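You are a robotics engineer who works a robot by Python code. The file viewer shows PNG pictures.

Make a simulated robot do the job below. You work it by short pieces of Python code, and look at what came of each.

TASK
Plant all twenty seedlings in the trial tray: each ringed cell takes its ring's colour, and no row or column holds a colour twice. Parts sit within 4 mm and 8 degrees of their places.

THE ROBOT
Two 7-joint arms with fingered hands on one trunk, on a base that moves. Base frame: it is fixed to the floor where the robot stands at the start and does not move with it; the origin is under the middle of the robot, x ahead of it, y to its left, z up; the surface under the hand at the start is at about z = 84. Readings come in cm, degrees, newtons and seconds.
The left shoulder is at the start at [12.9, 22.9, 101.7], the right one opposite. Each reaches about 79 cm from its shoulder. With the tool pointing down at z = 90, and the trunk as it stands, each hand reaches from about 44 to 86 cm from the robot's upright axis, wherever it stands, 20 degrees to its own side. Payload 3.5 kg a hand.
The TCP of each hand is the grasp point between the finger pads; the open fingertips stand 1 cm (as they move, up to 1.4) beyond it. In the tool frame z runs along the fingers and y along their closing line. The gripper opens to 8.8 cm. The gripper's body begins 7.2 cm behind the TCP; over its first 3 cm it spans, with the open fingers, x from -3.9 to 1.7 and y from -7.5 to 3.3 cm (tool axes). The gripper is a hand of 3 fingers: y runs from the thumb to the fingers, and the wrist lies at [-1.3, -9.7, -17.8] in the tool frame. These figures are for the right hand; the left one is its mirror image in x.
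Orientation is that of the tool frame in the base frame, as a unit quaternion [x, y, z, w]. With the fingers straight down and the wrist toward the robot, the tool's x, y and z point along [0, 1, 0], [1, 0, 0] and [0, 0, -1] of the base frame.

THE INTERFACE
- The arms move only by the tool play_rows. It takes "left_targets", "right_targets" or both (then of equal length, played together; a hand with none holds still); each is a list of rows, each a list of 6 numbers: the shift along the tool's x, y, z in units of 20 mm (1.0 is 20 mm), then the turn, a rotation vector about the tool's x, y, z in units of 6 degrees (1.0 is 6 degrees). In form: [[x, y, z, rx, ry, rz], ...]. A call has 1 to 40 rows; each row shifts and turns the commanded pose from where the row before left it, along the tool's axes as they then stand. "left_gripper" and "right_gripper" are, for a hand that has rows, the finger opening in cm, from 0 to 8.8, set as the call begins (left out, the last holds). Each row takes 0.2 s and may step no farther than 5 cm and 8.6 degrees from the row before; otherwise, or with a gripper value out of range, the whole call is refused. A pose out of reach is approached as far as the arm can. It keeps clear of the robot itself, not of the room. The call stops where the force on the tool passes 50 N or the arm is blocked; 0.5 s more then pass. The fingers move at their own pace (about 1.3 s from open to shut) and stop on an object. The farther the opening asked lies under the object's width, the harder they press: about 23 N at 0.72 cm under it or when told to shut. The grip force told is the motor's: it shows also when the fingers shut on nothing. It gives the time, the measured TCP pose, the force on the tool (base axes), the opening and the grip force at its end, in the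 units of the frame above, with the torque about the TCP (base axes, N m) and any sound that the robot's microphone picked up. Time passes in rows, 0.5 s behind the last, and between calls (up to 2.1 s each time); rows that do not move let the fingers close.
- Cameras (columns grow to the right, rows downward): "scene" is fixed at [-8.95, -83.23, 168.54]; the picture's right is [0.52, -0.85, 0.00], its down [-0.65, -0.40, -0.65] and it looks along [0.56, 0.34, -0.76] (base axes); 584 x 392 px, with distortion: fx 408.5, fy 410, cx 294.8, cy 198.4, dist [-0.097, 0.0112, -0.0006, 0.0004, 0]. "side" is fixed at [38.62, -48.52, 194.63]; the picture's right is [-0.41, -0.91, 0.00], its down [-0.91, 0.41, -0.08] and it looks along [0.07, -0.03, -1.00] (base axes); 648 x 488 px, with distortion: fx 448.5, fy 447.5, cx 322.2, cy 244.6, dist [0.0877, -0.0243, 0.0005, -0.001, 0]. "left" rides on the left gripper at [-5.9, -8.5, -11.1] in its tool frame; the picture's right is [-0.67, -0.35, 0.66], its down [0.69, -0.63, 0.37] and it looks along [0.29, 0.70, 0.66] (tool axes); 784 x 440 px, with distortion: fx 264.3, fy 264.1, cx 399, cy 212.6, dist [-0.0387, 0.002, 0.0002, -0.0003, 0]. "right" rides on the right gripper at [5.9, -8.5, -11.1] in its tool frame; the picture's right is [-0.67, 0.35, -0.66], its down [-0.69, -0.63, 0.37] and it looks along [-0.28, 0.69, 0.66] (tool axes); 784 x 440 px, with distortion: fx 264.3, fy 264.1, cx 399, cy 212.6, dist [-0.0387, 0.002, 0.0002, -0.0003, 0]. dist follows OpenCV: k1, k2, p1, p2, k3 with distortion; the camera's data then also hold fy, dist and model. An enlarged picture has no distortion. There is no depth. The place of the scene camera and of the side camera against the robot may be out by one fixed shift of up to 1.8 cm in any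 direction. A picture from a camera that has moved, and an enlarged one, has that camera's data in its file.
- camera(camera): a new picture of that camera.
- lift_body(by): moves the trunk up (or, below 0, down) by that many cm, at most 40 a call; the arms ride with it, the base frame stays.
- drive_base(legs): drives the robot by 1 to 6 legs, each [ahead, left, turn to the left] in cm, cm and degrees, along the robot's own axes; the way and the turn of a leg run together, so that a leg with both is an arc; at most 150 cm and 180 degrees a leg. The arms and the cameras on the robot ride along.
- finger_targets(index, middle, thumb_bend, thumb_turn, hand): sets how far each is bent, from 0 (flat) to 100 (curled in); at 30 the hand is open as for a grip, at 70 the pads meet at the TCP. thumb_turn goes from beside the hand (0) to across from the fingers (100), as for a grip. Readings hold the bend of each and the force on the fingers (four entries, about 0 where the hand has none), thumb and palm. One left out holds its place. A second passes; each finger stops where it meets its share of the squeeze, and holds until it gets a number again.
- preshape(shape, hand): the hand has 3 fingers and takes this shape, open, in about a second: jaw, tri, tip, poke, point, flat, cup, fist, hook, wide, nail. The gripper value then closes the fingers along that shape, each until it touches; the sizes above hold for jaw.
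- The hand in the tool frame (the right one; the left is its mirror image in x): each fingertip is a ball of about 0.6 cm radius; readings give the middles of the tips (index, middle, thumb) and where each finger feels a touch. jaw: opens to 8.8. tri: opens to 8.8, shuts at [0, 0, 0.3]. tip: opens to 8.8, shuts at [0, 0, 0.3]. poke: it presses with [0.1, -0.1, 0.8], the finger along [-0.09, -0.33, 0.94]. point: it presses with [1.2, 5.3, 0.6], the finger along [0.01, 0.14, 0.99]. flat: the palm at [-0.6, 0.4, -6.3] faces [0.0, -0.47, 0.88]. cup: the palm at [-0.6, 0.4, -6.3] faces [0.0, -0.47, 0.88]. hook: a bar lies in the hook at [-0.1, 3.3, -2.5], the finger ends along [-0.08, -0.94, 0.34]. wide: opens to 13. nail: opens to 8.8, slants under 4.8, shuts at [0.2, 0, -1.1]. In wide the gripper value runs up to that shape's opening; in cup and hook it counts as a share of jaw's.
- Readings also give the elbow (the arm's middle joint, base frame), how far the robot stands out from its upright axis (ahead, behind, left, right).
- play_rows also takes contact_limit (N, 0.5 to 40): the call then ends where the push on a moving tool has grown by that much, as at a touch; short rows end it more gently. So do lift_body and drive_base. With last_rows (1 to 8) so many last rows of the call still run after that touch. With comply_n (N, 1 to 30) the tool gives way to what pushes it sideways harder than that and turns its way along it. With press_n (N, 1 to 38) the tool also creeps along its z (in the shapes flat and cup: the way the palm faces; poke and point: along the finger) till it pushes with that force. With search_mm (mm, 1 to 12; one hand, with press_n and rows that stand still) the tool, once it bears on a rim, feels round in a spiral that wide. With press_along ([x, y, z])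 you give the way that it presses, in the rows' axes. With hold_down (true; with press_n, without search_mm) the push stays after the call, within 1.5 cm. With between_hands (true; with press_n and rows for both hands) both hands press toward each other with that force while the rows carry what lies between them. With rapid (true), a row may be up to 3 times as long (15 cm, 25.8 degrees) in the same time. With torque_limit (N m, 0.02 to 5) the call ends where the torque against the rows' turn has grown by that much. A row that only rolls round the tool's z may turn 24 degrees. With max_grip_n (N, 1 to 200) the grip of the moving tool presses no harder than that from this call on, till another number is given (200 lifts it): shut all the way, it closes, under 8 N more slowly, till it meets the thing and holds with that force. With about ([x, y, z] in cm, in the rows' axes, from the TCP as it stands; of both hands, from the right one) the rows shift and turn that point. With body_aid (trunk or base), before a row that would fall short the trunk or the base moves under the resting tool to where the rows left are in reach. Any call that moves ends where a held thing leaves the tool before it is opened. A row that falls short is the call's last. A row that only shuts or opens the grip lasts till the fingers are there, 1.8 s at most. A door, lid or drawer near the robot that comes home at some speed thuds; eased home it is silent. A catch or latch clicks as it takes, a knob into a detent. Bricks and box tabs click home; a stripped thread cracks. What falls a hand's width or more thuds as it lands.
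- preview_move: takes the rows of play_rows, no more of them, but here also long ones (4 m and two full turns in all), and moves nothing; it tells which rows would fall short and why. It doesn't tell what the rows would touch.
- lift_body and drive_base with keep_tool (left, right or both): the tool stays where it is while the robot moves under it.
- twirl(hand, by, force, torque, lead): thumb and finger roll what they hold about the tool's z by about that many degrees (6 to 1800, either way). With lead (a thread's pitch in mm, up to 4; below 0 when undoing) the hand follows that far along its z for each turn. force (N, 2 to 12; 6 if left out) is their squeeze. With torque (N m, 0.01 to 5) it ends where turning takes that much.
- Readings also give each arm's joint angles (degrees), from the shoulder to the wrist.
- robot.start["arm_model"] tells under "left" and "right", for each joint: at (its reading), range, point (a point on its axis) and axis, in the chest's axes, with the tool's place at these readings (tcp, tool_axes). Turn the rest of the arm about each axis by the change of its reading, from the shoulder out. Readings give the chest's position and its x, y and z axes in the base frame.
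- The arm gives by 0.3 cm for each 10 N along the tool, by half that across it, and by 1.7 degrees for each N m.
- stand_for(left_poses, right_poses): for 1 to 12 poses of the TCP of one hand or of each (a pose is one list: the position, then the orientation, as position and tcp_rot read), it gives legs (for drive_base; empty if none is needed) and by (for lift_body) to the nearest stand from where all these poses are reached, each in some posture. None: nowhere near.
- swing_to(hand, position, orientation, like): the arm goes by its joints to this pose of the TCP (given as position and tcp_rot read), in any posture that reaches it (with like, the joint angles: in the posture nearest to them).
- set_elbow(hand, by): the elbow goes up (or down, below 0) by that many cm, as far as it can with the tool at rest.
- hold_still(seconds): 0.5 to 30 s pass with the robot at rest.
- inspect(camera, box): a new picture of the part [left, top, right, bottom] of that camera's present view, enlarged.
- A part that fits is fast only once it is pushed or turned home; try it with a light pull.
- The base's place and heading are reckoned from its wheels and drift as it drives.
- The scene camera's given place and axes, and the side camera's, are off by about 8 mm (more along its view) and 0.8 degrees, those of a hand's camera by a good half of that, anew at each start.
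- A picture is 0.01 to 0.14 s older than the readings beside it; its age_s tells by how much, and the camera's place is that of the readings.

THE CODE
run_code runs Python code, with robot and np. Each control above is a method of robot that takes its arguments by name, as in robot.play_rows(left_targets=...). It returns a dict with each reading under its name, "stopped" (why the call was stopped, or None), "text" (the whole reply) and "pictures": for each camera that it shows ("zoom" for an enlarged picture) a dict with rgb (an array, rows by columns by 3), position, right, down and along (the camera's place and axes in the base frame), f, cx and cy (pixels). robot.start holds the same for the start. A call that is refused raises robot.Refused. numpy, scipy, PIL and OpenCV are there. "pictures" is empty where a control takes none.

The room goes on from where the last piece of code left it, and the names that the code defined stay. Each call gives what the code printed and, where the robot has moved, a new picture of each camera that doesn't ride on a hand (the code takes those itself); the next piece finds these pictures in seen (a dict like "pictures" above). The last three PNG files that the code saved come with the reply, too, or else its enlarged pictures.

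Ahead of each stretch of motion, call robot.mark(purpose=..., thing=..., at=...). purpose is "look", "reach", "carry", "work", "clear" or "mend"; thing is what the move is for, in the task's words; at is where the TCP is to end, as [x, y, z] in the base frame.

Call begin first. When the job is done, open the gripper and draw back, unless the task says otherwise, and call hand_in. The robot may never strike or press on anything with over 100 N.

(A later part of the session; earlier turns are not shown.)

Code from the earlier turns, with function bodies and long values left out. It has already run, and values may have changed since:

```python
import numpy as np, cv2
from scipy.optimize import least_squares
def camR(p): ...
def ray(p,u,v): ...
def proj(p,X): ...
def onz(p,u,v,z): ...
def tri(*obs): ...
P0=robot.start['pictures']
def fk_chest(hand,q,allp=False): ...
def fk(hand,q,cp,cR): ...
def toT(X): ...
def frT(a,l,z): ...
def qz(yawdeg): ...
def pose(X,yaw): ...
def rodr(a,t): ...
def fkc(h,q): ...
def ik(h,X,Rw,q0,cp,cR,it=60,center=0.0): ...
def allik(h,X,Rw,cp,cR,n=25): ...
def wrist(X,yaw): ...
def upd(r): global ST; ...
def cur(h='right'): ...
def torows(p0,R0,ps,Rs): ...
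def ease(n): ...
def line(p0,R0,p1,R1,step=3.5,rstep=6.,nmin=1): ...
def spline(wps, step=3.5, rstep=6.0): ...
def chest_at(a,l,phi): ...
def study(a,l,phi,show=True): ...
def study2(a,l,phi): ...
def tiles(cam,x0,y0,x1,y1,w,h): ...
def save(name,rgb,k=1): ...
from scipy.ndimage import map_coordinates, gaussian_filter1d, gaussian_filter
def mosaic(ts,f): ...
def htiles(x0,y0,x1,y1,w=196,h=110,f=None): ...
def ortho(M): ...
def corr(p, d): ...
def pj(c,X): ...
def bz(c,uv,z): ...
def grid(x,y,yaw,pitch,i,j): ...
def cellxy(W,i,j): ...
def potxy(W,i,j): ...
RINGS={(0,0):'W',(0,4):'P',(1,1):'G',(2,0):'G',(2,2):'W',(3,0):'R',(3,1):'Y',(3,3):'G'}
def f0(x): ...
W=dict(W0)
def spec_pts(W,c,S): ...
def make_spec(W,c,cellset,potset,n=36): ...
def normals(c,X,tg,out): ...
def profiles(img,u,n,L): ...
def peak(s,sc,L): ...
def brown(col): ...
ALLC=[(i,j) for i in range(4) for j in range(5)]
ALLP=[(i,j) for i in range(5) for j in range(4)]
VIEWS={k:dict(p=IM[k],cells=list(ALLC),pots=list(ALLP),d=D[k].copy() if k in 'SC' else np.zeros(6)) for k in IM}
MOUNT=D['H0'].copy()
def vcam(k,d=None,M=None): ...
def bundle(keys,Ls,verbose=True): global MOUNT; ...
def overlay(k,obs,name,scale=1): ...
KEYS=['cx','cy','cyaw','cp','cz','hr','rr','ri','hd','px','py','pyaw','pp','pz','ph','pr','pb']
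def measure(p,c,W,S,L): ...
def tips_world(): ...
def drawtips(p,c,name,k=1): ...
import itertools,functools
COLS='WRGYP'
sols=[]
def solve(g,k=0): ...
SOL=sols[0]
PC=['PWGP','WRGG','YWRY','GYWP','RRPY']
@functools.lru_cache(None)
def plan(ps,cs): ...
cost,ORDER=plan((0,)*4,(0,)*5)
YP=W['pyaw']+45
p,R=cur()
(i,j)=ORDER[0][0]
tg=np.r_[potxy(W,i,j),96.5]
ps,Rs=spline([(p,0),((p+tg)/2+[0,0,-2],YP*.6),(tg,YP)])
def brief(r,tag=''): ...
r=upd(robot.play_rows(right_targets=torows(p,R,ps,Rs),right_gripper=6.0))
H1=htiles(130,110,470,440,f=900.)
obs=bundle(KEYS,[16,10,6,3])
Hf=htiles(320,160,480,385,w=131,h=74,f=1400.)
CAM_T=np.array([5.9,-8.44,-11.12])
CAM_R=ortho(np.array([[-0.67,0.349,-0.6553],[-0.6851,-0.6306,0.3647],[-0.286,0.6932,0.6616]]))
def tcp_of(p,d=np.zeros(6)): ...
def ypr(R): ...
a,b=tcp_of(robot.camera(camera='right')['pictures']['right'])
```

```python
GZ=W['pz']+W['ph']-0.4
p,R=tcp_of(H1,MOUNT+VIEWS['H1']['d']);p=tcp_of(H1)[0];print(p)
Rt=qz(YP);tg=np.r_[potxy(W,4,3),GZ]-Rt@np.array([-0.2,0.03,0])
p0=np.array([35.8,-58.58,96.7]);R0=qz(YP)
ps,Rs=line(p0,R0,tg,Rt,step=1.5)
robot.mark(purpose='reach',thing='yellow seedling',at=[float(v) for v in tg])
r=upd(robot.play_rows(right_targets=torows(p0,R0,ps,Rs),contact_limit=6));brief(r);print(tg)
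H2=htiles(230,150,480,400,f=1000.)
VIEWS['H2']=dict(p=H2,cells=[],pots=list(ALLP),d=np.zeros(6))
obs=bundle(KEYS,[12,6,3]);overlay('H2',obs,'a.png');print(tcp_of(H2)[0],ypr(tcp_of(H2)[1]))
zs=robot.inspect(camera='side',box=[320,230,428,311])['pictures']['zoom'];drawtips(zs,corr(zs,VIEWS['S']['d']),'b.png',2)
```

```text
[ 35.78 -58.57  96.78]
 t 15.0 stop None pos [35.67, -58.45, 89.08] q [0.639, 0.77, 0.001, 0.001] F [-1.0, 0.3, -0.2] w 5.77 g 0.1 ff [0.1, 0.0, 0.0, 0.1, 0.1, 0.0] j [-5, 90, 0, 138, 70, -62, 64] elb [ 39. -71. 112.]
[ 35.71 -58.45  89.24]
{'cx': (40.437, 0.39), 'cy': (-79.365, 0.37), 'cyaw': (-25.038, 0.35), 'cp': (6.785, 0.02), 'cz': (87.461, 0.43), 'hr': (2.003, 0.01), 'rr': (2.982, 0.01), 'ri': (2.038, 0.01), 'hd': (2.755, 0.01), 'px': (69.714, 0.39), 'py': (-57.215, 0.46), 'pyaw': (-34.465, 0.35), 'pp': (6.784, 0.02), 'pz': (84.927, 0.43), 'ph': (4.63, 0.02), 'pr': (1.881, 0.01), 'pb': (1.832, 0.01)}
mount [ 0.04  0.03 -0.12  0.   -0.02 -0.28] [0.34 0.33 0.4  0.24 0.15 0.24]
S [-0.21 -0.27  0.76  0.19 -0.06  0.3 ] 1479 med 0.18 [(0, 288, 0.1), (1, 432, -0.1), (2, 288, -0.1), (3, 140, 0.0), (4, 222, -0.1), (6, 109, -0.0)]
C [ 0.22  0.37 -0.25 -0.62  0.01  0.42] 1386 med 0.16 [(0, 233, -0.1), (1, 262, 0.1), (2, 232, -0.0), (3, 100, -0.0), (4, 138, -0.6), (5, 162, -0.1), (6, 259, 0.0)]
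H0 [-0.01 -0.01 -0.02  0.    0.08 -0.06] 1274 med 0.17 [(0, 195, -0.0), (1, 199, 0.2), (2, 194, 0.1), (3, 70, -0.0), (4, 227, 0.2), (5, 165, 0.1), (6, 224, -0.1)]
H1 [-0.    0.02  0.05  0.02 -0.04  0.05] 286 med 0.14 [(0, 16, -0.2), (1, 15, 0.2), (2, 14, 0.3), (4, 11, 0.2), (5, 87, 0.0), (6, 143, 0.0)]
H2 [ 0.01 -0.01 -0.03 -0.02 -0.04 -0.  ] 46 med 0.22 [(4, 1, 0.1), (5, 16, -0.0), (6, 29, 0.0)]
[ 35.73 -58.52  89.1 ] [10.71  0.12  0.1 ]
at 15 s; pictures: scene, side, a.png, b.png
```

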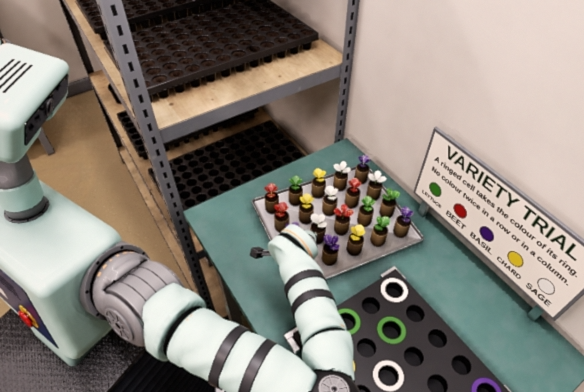

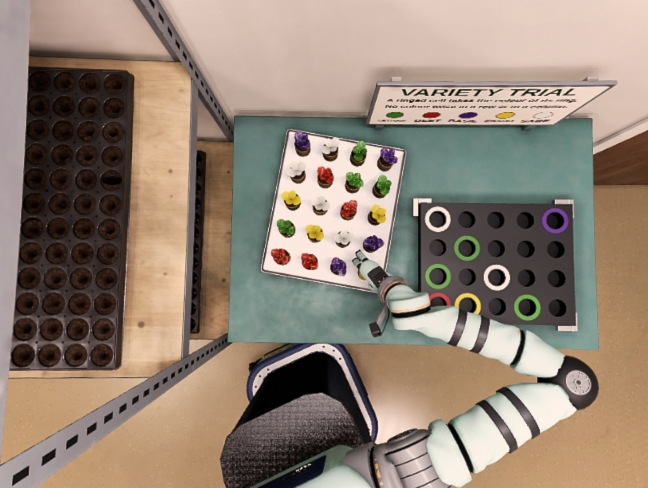

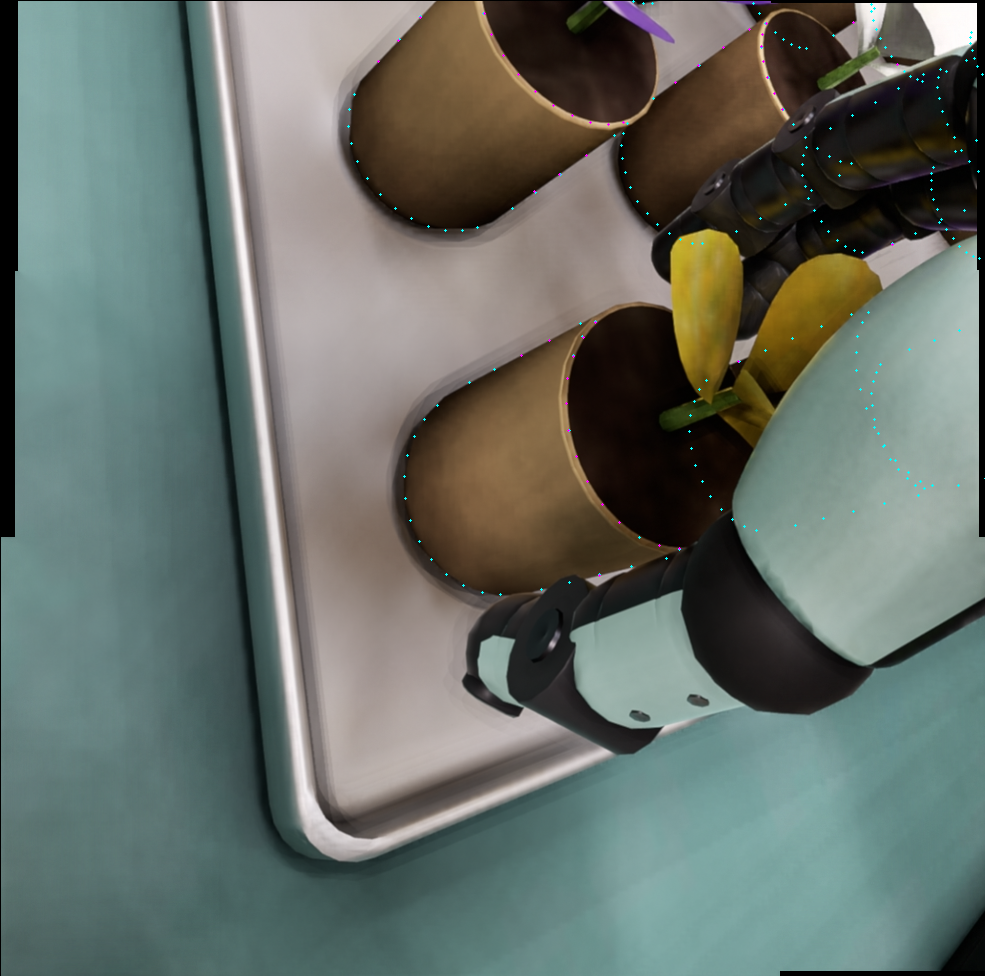

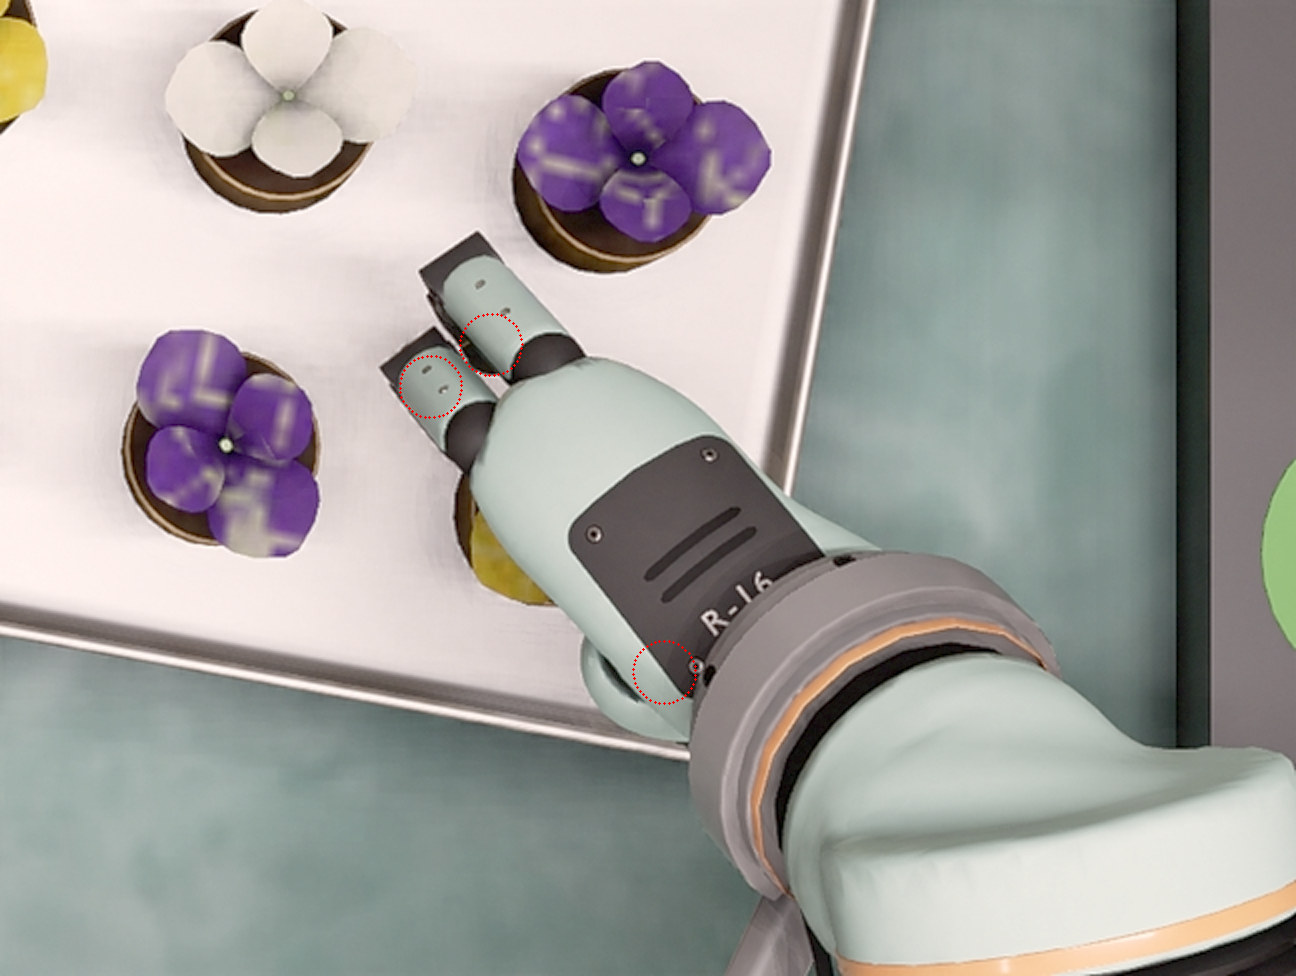

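```python
robot.mark(purpose='reach',thing='yellow seedling (close the fingers)',at=[float(v) for v in tg])
r=upd(robot.play_rows(right_targets=[[0]*6],right_gripper=0,max_grip_n=8));brief(r);print(r['right_fingertips'],[ (k,r[k]) for k in r if 'touch' in k or 'sound' in k])
def handpic():
    m=htiles(290,190,430,350,w=160,h=90,f=1200.);return m
H3=handpic();save('a.png',H3['rgb'],1.5)
```

```text
t 16.9 stop None pos [35.66, -58.43, 89.1] q [0.639, 0.77, 0.002, 0.0] F [0.3, 0.4, 0.3] w 3.17 g 7.7 ff [3.4, 2.9, 0.0, 0.0, 6.6, 0.0] j [-5, 90, 0, 138, 70, -62, 64] elb [ 39. -70. 112.]
[[0.5, 2.01, 0.23], [-0.87, 2.23, 0.29], [-0.01, -2.25, 0.26]] [('right_touch', [[0.34, 1.65, 0.36], [-0.86, 1.73, 0.29], [0.0, -1.91, 0.26]])]
at 17 s; pictures: scene, side, a.png
```

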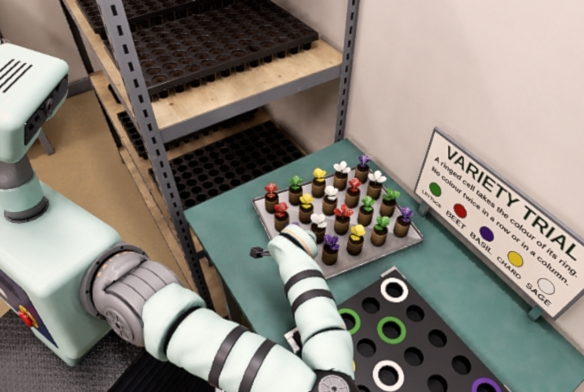

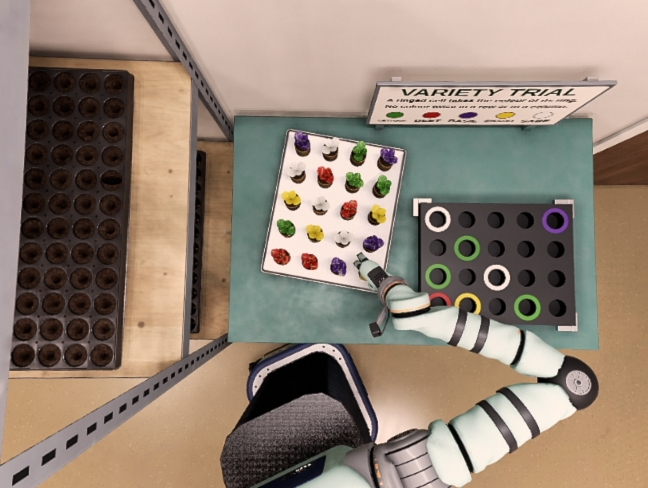

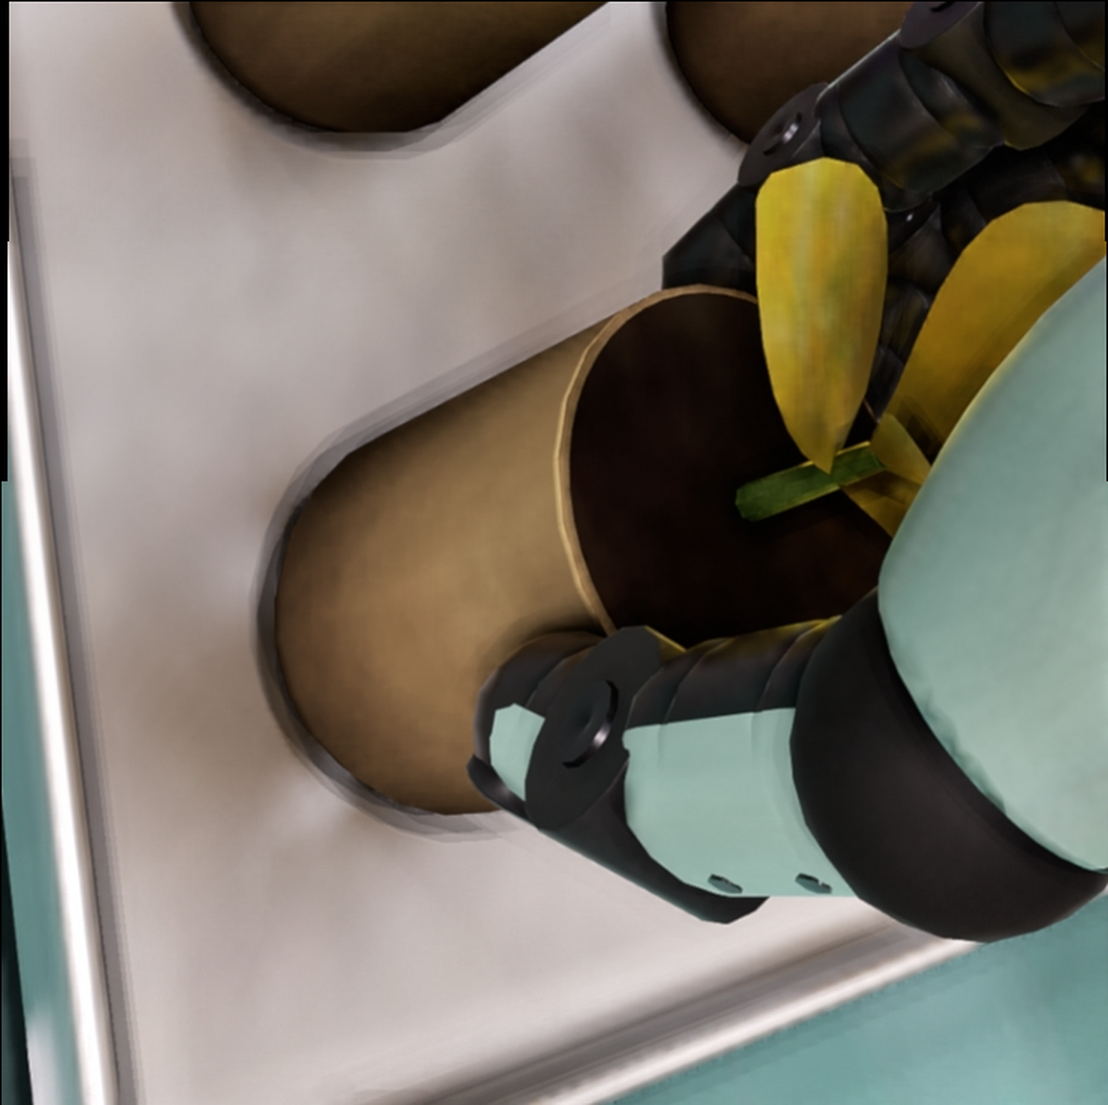

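```python
RIN=1.79
def toolcam(p):
    # camera in the tool frame, with the fitted mount
    return (CAM_T+CAM_R.T@MOUNT[:3],cv2.Rodrigues(np.radians(MOUNT[3:6]))[0]@CAM_R,p['f'],p['cx'],p['cy'])
def potpts(x,c,S,rin=None):
    # x: top centre (tool frame), tilt about tool x,y (deg); local z runs down the pot
    Rp=cv2.Rodrigues(np.radians([x[3],x[4],0.]))[0];o=Rp.T@(c[0]-x[:3]);az=np.arctan2(o[1],o[0]);d=np.hypot(o[0],o[1])
    t=S[:,0].astype(int);rad=np.array([W['pb'],W['pr'],rin or RIN])[t]
    th=np.where(t==1,az+S[:,1]*np.arccos(W['pr']/d),az+S[:,1]);z=np.select([t==0,t==1],[W['ph'],S[:,2]*W['ph']],0.)
    X=np.c_[rad*np.cos(th),rad*np.sin(th),z]@Rp.T+x[:3]
    tg=np.where((t==1)[:,None],np.array([0,0,1.]),np.c_[-np.sin(th),np.cos(th),0*th])@Rp.T
    return X,tg,np.c_[np.cos(th),np.sin(th),0*th]@Rp.T
SPOT=np.array([[0,a,0] for a in np.linspace(-1.15,1.3,30)]+[[1,1,b] for b in np.linspace(.12,.88,16)]+[[2,a,0] for a in np.linspace(-0.3,2.1,30)])
def fitpot(p,x0=(-0.17,-0.05,-0.42,0,0),Ls=(26,14,7,4),name=None,S=SPOT,freerin=False):
    c=toolcam(p);x=np.array(x0,float);rin=RIN
    for L in Ls:
        X,tg,out=potpts(x,c,S,rin);u,n=normals(c,X,tg,out);t=S[:,0].astype(int)
        s,pr=profiles(p['rgb'],u,n,L+4);d=gaussian_filter1d(pr,2.0,axis=1,order=1)*2
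        inn=np.roll(pr,8,axis=1);ou=np.roll(pr,-8,axis=1)
        isb=lambda q:(q[...,0]>q[...,1]*1.06)&(q[...,1]>q[...,2]*1.06)&(q[...,0]<q[...,1]*2.0)&(q[...,0]<200)
        sc=np.where((t==2)[:,None],d[...,0]*(inn.mean(2)<75),np.linalg.norm(d,axis=2)*np.where(isb(inn),1,0.25))
        off,st,ok,k=peak(s,sc,L);ok&=st>np.where(t==2,5,2.5);m=u+off[:,None]*n;fs=max(0.8,L/6)
        def f(y):
            e=np.sum((pj(c,potpts(y[:5],c,S[ok],y[5] if freerin else rin)[0])-m[ok])*n[ok],1)
            return np.r_[np.sign(e)*np.sqrt(np.log1p((e/fs)**2))*fs,y[3:5]/2.5,(y[5]-RIN)*(0.1 if freerin else 100)]
        sol=least_squares(f,np.r_[x,rin]);x=sol.x[:5];rin=sol.x[5] if freerin else rin
    e=np.sum((pj(c,potpts(x,c,S,rin)[0])-m)*n,1);good=ok&(np.abs(e)<1.6)
    ax=cv2.Rodrigues(np.radians([x[3],x[4],0.]))[0][:,2]
    if name:
        im=p['rgb'].copy()
        for q in pj(c,potpts(x,c,S,rin)[0]):cv2.circle(im,tuple(int(round(a)) for a in q),1,(0,255,255),-1)
        for q in m[ok]:cv2.circle(im,tuple(int(round(a)) for a in q),1,(255,0,255),-1)
        save(name,im,1.3)
    return dict(x=x,top=x[:3],bot=x[:3]+ax*W['ph'],ax=ax,n=[int(good[t==a].sum()) for a in range(3)],rin=rin,sd=np.sqrt(np.diag(np.linalg.inv(sol.jac.T@sol.jac)))[:5])
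pt,Rt=tcp_of(H2,MOUNT+VIEWS['H2']['d'])
def vtcp(p,d):
    c=corr(p,MOUNT+d);tc=toolcam(p);R=c[1].T@tc[1];return c[0]-R@tc[0],R
pt,Rt=vtcp(H2,VIEWS['H2']['d']);print('vision tcp',pt,ypr(Rt));print('expected top',Rt.T@(np.r_[potxy(W,4,3),W['pz']+W['ph']]-pt),'axis',Rt.T@[0,0,-1])
S2=np.r_[SPOT,[[1,-1,b] for b in np.linspace(.12,.6,10)],[[2,a,0] for a in np.linspace(-1.3,-.3,10)]]
print(fitpot(H2,name='a.png',S=S2,freerin=True));print(fitpot(H2));print(fitpot(H3,name='b.png'))
```

```text
vision tcp [ 35.73 -58.52  89.14] [10.71  0.16  0.09]
expected top [-0.14  0.08 -0.42] axis [-0. -0.  1.]
{'x': array([-0.08, -0.03, -0.48,  2.05,  0.56]), 'top': array([-0.08, -0.03, -0.48]), 'bot': array([-0.03, -0.19,  4.15]), 'ax': array([ 0.01, -0.04,  1.  ]), 'n': [11, 20, 34], 'rin': np.float64(1.7946294088956867), 'sd': array([0.02, 0.03, 0.04, 0.19, 0.17])}
{'x': array([ 0.06, -0.3 , -0.86,  1.44, -0.08]), 'top': array([ 0.06, -0.3 , -0.86]), 'bot': array([ 0.05, -0.41,  3.77]), 'ax': array([-0.  , -0.03,  1.  ]), 'n': [21, 16, 27], 'rin': 1.79, 'sd': array([0.02, 0.03, 0.05, 0.22, 0.1 ])}
{'x': array([-0.04, -0.44, -0.78,  1.34,  0.03]), 'top': array([-0.04, -0.44, -0.78]), 'bot': array([-0.04, -0.55,  3.85]), 'ax': array([ 0.  , -0.02,  1.  ]), 'n': [16, 16, 29], 'rin': 1.79, 'sd': array([0.01, 0.03, 0.04, 0.16, 0.09])}
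at 17 s; pictures: a.png, b.png
```

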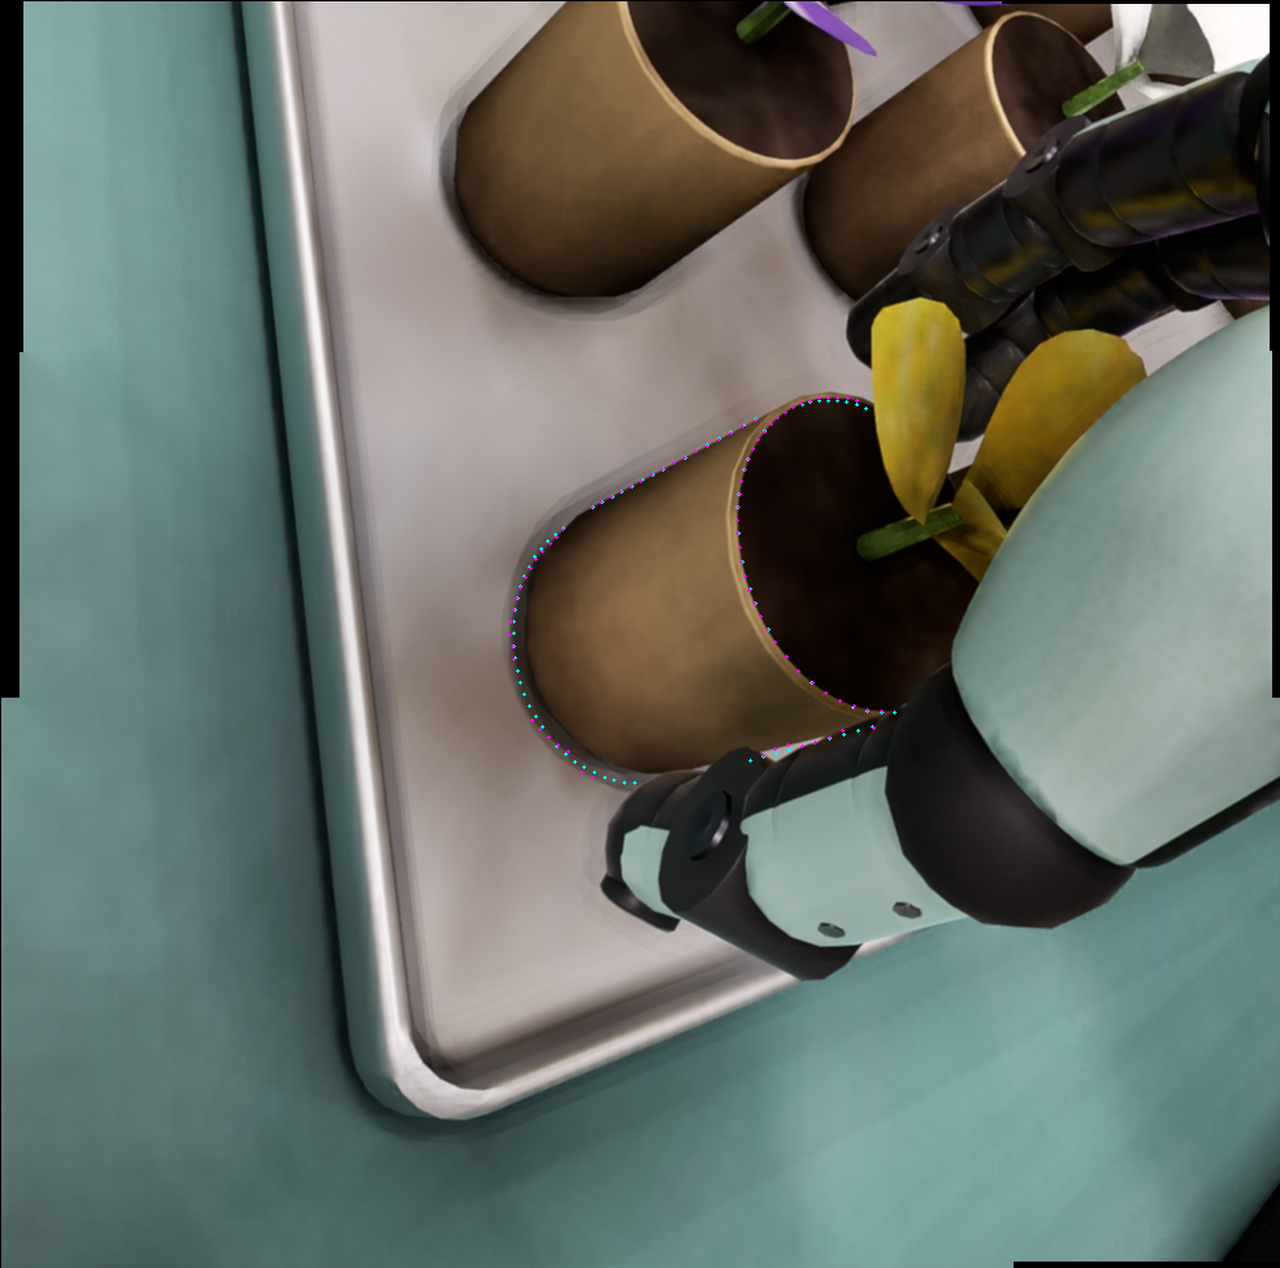

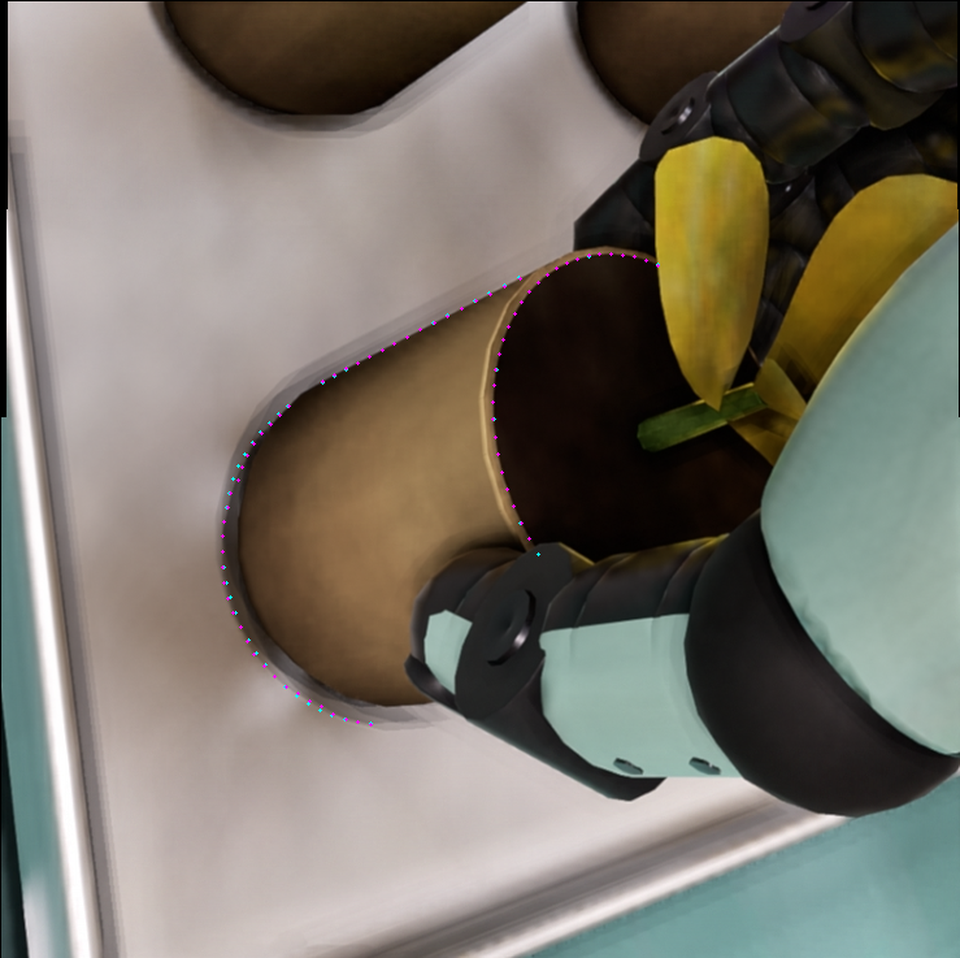

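```python
cS,cC,cH=vcam('S'),vcam('C'),vcam('H0')
def tri2(*obs):
    A=np.zeros((3,3));b=np.zeros(3)
    for c,uv in obs:
        r=bz(c,uv,0)-c[0];r/=np.linalg.norm(r);M=np.eye(3)-np.outer(r,r);A+=M;b+=M@c[0]
    return np.linalg.solve(A,b)
print('leaf tips',tri2((cS,(633,766)),(cC,(316,518))),tri2((cS,(572,768)),(cC,(280,473))),tri2((cS,(547,838)),(cC,(221,495))))
PLANT_TOP=93.2
left_pots=set(ALLP);planted={}
def obstacles(skip=()):
    return np.array([potxy(W,*k) for k in left_pots if ('p',k) not in skip]+[cellxy(W,*k) for k in planted if ('c',k) not in skip]).reshape(-1,2)
def arcpath(p0,y0,p1,y1,Zc,b0,b1,vmax=4.2,end_slow=True):
    # up, over, down with rounded corners; b0,b1 corner sizes
    d=p1[:2]-p0[:2];Lh=np.linalg.norm(d);e=np.r_[d/Lh,0];up=np.array([0,0,1.])
    c1=np.r_[p0[:2],Zc];c2=np.r_[p1[:2],Zc];v0=min(b0[0],Zc-p0[2]);v1=min(b1[0],Zc-p1[2]);h0=min(b0[1],Lh/2);h1=min(b1[1],Lh/2)
    t=np.linspace(0,1,40)[:,None];bez=lambda a,b,c:(1-t)**2*a+2*t*(1-t)*b+t*t*c
    P=np.r_[p0+(c1-v0*up-p0)*t,bez(c1-v0*up,c1,c1+h0*e),c1+h0*e+(c2-h1*e-c1-h0*e)*t,bez(c2-h1*e,c2,c2-v1*up),c2-v1*up+(p1-c2+v1*up)*t]
    s=np.r_[0,np.cumsum(np.linalg.norm(np.diff(P,axis=0),axis=1)+1e-9)];L=s[-1]
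    ss=np.linspace(0,L,600);v=np.minimum(vmax,np.minimum(0.7+0.85*np.sqrt(ss),0.35+0.8*np.sqrt(L-ss)))
    T=np.r_[0,np.cumsum(np.diff(ss)/(0.5*(v[1:]+v[:-1])))];n=int(np.ceil(T[-1]));sk=np.interp(np.arange(1,n+1)/n*T[-1],T,ss)
    at=lambda q:np.c_[[np.interp(q,s,P[:,k]) for k in range(3)]].T
    def yaw(Q): f=np.clip((Q[:,:2]-p0[:2])@e[:2]/Lh,0,1);return y0+(y1-y0)*(3*f*f-2*f**3)
    Q=at(sk);Dn=at(ss);return Q,yaw(Q),Dn,yaw(Dn)
def clearance(Dn,Y,holding,skip):
    O=obstacles(skip);m=9.
    if len(O)==0: return m
    yv=np.c_[np.cos(np.radians(Y)),np.sin(np.radians(Y))];xv=np.c_[-yv[:,1],yv[:,0]];w=2.3 if holding else 3.6
    parts=[(0.5,w+.2,.8,1.0),(-0.9,w+.2,.8,1.0),(0,-w-.2,.9,1.2)]+([(-0.17,0,1.9,4.3)] if holding else [])
    for x,y,rad,low in parts:
        c=Dn[:,:2]+x*xv+y*yv;dh=np.linalg.norm(c[:,None]-O[None],axis=2)-rad-2.45;dv=(Dn[:,2]-low-PLANT_TOP)[:,None]
        m=min(m,np.maximum(dh,dv).min())
    return m
def plan_carry(p0,y0,p1,y1,skip):
    for Zc in (95.5,96.5,97.5,98.5,99.2):
        for b0 in ((6,10),(5,5),(4,3.5)):
            for b1 in ((5,8),(4,4),(3,3)):
                Q,Y,Dn,YD=arcpath(p0,y0,p1,y1,Zc,b0,b1);m=clearance(Dn,YD,True,skip)
                if m>0.75: return Q,Y,(Zc,b0,b1,round(m,2))
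    return Q,Y,('tight',round(m,2))
def place_yaw(c): return W['cyaw']+{(0,4):20,(0,3):36,(1,4):42}.get(c,45)
CMD=[np.array([35.71,-58.46,89.14]),qz(YP)]
def go(ps,Rs,**kw):
    rows=torows(CMD[0],CMD[1],ps,Rs);r=upd(robot.play_rows(right_targets=rows,**kw));CMD[:]=[np.array(ps[-1]),Rs[-1]];return r
def prev(ps,Rs): return robot.preview_move(right_targets=torows(CMD[0],CMD[1],ps,Rs))['text']
pk,ck,col=ORDER[0];left_pots.discard(pk)
yc=place_yaw(ck);hov=np.r_[cellxy(W,*ck),W['cz']+0.9]-qz(yc)@np.array([-0.17,-0.05,4.22])
Q,Y,info=plan_carry(CMD[0],YP,hov,yc,());print(info,len(Q),hov);print(toT(Q).round(1).tolist());print(prev(Q,[qz(y) for y in Y]))
```

```text
leaf tips [ 36.45 -60.86  92.53] [ 37.42 -58.41  93.03] [ 35.24 -56.41  92.39]
(96.5, (5, 5), (5, 8), np.float64(0.84)) 18 [ 31.84 -97.63  92.58]
[[57.2, -37.7, 90.4], [57.2, -37.7, 92.2], [57.4, -38.3, 94.4], [58.1, -40.2, 96.1], [59.1, -43.2, 96.5], [60.3, -46.5, 96.5], [61.7, -50.2, 96.5], [63.0, -54.0, 96.5], [64.3, -57.7, 96.5], [65.5, -61.0, 96.5], [66.6, -64.1, 96.5], [67.6, -66.9, 96.5], [68.4, -69.3, 96.4], [69.2, -71.5, 96.1], [69.8, -73.1, 95.4], [70.2, -74.3, 94.4], [70.4, -74.7, 93.3], [70.4, -74.8, 92.6]]
every row is in reach
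right fingertips at the last pose, as now bent (base frame): [[33.9, -96.8, 92.3], [34.2, -98.2, 92.3], [29.6, -98.2, 92.4]]
at 17 s; pictures: scene, side
```

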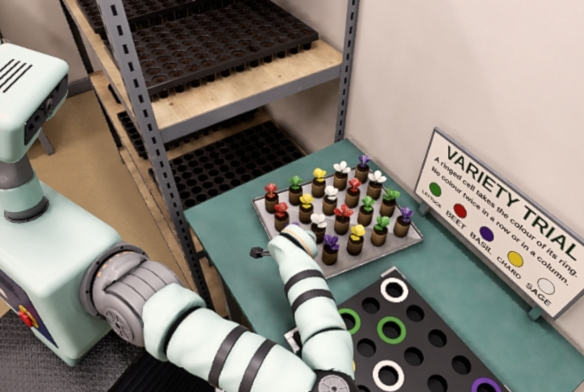

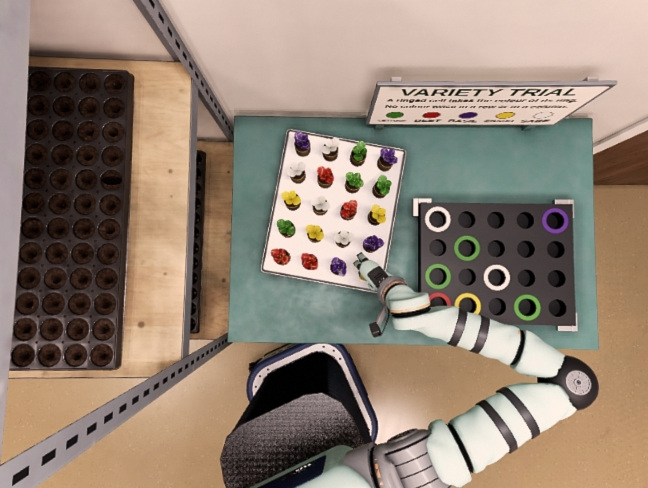

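```python
fl=lambda v:[round(float(a),2) for a in v]
robot.mark(purpose='carry',thing='yellow seedling',at=fl(hov-[0,0,3.65]))
r=go(Q,[qz(y) for y in Y]);brief(r);print(r['right_fingertips'],r.get('right_touch'))
H4=htiles(170,110,480,440,w=196,h=110,f=1000.)
print(tcp_of(H4)[0],ypr(tcp_of(H4)[1]),CMD[0],ypr(CMD[1]))
VIEWS['H4']=dict(p=H4,cells=list(ALLC),pots=[],d=np.zeros(6))
obs=bundle(KEYS,[16,10,6,3]);overlay('H4',obs,'a.png')
H5=handpic();fp=fitpot(H5,name='b.png');print(fp)
```

```text
t 21.5 stop None pos [31.94, -97.64, 92.48] q [0.637, 0.771, -0.001, -0.001] F [-0.1, 0.1, 0.0] w 3.1 g 8.1 ff [3.9, 2.8, 0.0, 0.0, 6.7, 0.0] j [-5, 77, 35, 57, 125, -92, -27] elb [ 37. -71. 107.]
[[0.49, 1.93, 0.31], [-0.87, 2.23, 0.29], [-0.01, -2.25, 0.26]] [[0.33, 1.74, 0.26], [-0.9, 1.83, 0.31], [-0.02, -1.93, 0.11]]
[ 32.01 -97.74  92.49] [10.85  0.06  0.03] [ 31.84 -97.63  92.58] [10.96  0.    0.  ]
{'cx': (40.488, 0.34), 'cy': (-79.355, 0.32), 'cyaw': (-24.972, 0.15), 'cp': (6.79, 0.01), 'cz': (87.408, 0.41), 'hr': (2.006, 0.0), 'rr': (2.983, 0.01), 'ri': (2.042, 0.0), 'hd': (2.764, 0.01), 'px': (69.763, 0.34), 'py': (-57.152, 0.33), 'pyaw': (-34.398, 0.15), 'pp': (6.789, 0.01), 'pz': (84.873, 0.41), 'ph': (4.634, 0.02), 'pr': (1.882, 0.0), 'pb': (1.833, 0.01)}
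mount [ 0.03  0.02 -0.12 -0.05  0.02 -0.23] [0.34 0.32 0.39 0.12 0.08 0.11]
S [-0.24 -0.27  0.72  0.19 -0.05  0.37] 1480 med 0.17 [(0, 288, 0.0), (1, 432, -0.1), (2, 288, -0.0), (3, 140, -0.0), (4, 222, -0.1), (6, 110, -0.0)]
C [ 0.28  0.37 -0.27 -0.62  0.06  0.47] 1385 med 0.17 [(0, 233, -0.2), (1, 262, 0.1), (2, 232, 0.0), (3, 100, -0.0), (4, 138, -0.6), (5, 161, -0.1), (6, 259, 0.0)]
H0 [-0.01 -0.   -0.01  0.01  0.06 -0.07] 1274 med 0.18 [(0, 195, -0.1), (1, 199, 0.2), (2, 194, 0.1), (3, 70, -0.0), (4, 227, 0.2), (5, 165, 0.1), (6, 224, -0.1)]
H1 [-0.03  0.02  0.07  0.02 -0.05  0.04] 286 med 0.14 [(0, 16, -0.2), (1, 15, 0.2), (2, 14, 0.3), (4, 11, 0.2), (5, 87, 0.0), (6, 143, 0.0)]
H2 [-0.02 -0.   -0.01 -0.01 -0.05 -0.01] 46 med 0.22 [(4, 1, 0.1), (5, 16, 0.0), (6, 29, 0.1)]
H4 [ 0.05 -0.02 -0.06 -0.02  0.04  0.02] 274 med 0.49 [(0, 47, 0.2), (1, 152, -0.1), (2, 47, -1.0), (3, 28, 0.2)]
{'x': array([-0.24, -0.22, -0.49, -0.05, -0.45]), 'top': array([-0.24, -0.22, -0.49]), 'bot': array([-0.27, -0.22,  4.14]), 'ax': array([-0.01,  0.  ,  1.  ]), 'n': [23, 16, 29], 'rin': 1.79, 'sd': array([0.01, 0.03, 0.04, 0.17, 0.09])}
at 21 s; pictures: scene, side, a.png, b.png
```

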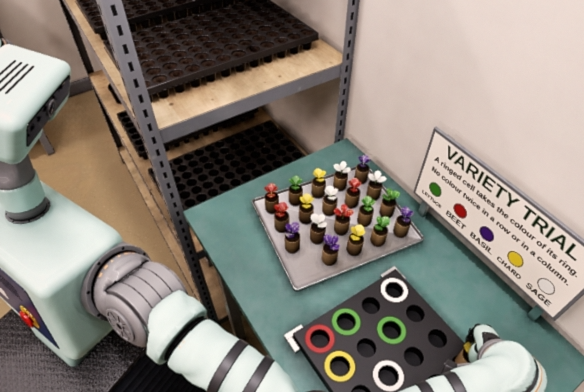

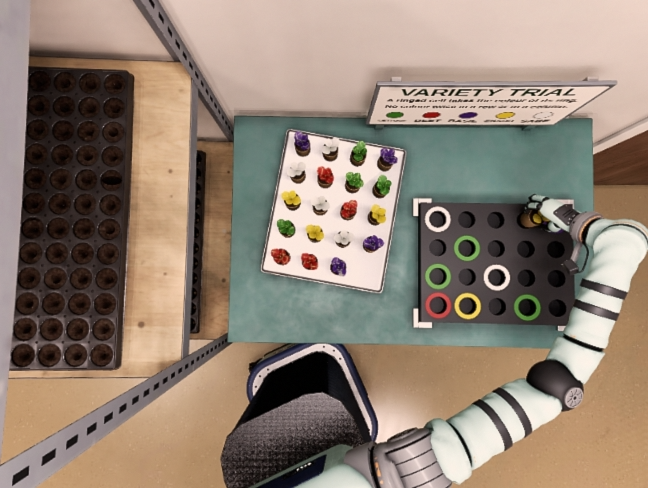

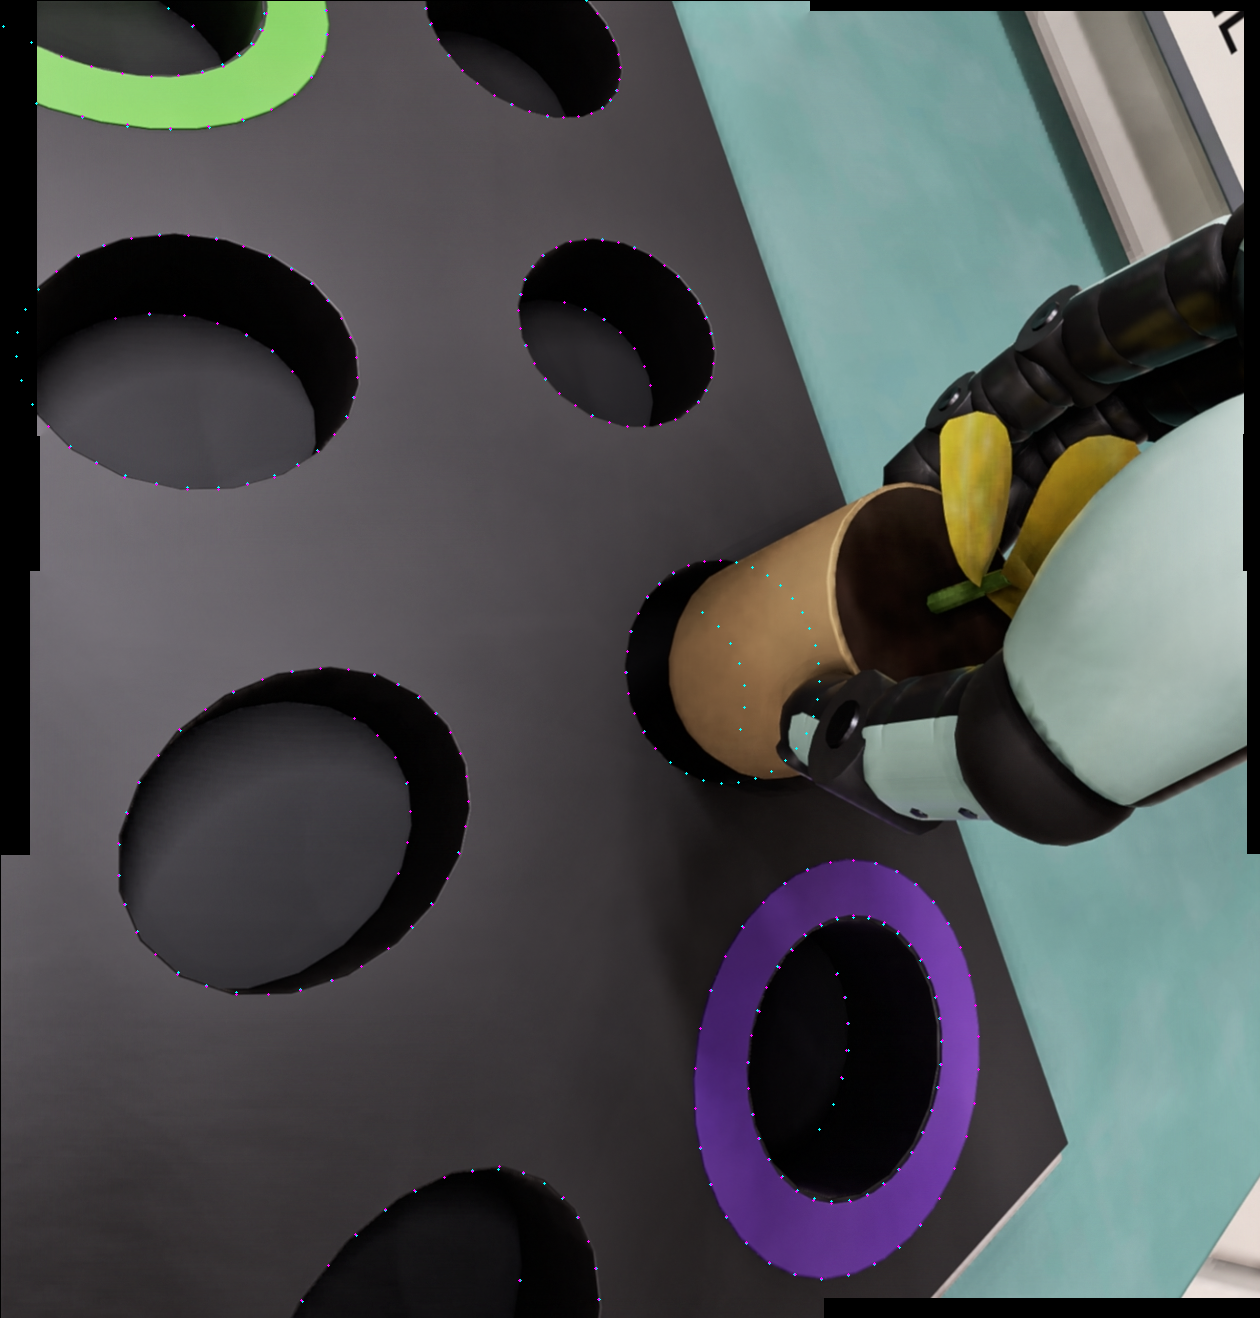

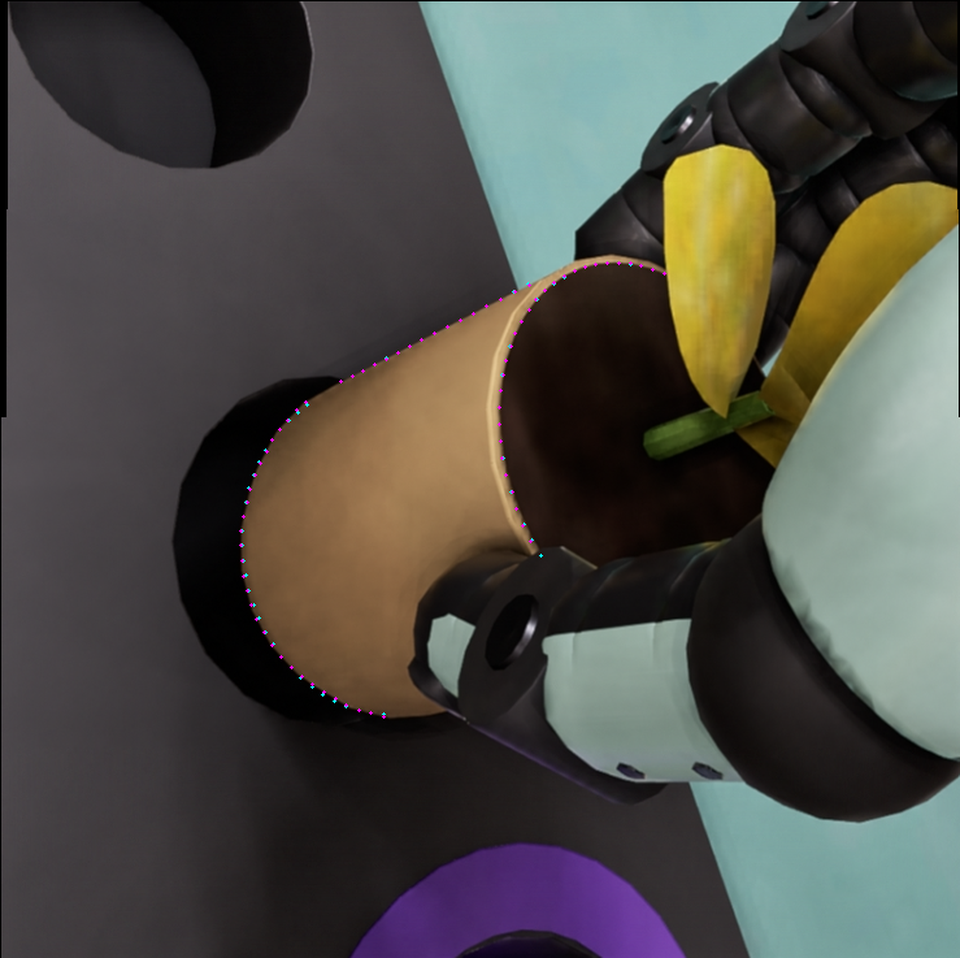

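```python
pt,Rt=vtcp(H4,VIEWS['H4']['d']);bot=pt+Rt@fp['bot'];top=pt+Rt@fp['top'];print(pt,ypr(Rt),'bot',bot,'top',top,'cell',cellxy(W,*ck),W['cz'])
def zoomat(cam,X,hw=54):
    p0=P0[cam];u=proj(p0,X)[0];h,w=p0['rgb'].shape[:2];hh=int(hw*h/w)
    x0=int(np.clip(u[0]-hw,0,w-2*hw));y0=int(np.clip(u[1]-hh,0,h-2*hh))
    z=robot.inspect(camera=cam,box=[x0,y0,x0+2*hw,y0+2*hh])['pictures']['zoom'];return z,corr(z,VIEWS['S' if cam=='side' else 'C']['d'])
def drawcyl(z,c,bot,top,name,k=5,half=110):
    u0=pj(c,(bot+top)/2);x0,y0=(u0-half).astype(int);x0=max(x0,0);y0=max(y0,0)
    im=cv2.resize(z['rgb'][y0:y0+2*half,x0:x0+2*half],None,fx=k,fy=k,interpolation=cv2.INTER_CUBIC);im=(255*(im/255.)**0.7).astype(np.uint8)
    th=np.arange(0,6.28,.1)
    for C,rad,colr in ((bot,W['pb'],(0,255,255)),(top,RIN,(255,0,255)),(np.r_[cellxy(W,*ck),W['cz']],W['hr'],(255,0,0))):
        for u in pj(c,C+rad*np.c_[np.cos(th),np.sin(th),0*th]):
            cv2.circle(im,tuple(int(round(a)) for a in (u-[x0,y0]+.5)*k-.5),1,colr,-1)
    save(name,im)
z,c=zoomat('side',bot);drawcyl(z,c,bot,top,'a.png')
z,c=zoomat('scene',bot,49);drawcyl(z,c,bot,top,'b.png')
```

```text
[ 32.   -97.74  92.56] [10.89  0.04  0.05] bot [ 31.84 -98.04  88.42] top [ 31.83 -98.01  93.06] cell [ 31.89 -97.82] 87.40833846218368
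at 21 s; pictures: a.png, b.png
```

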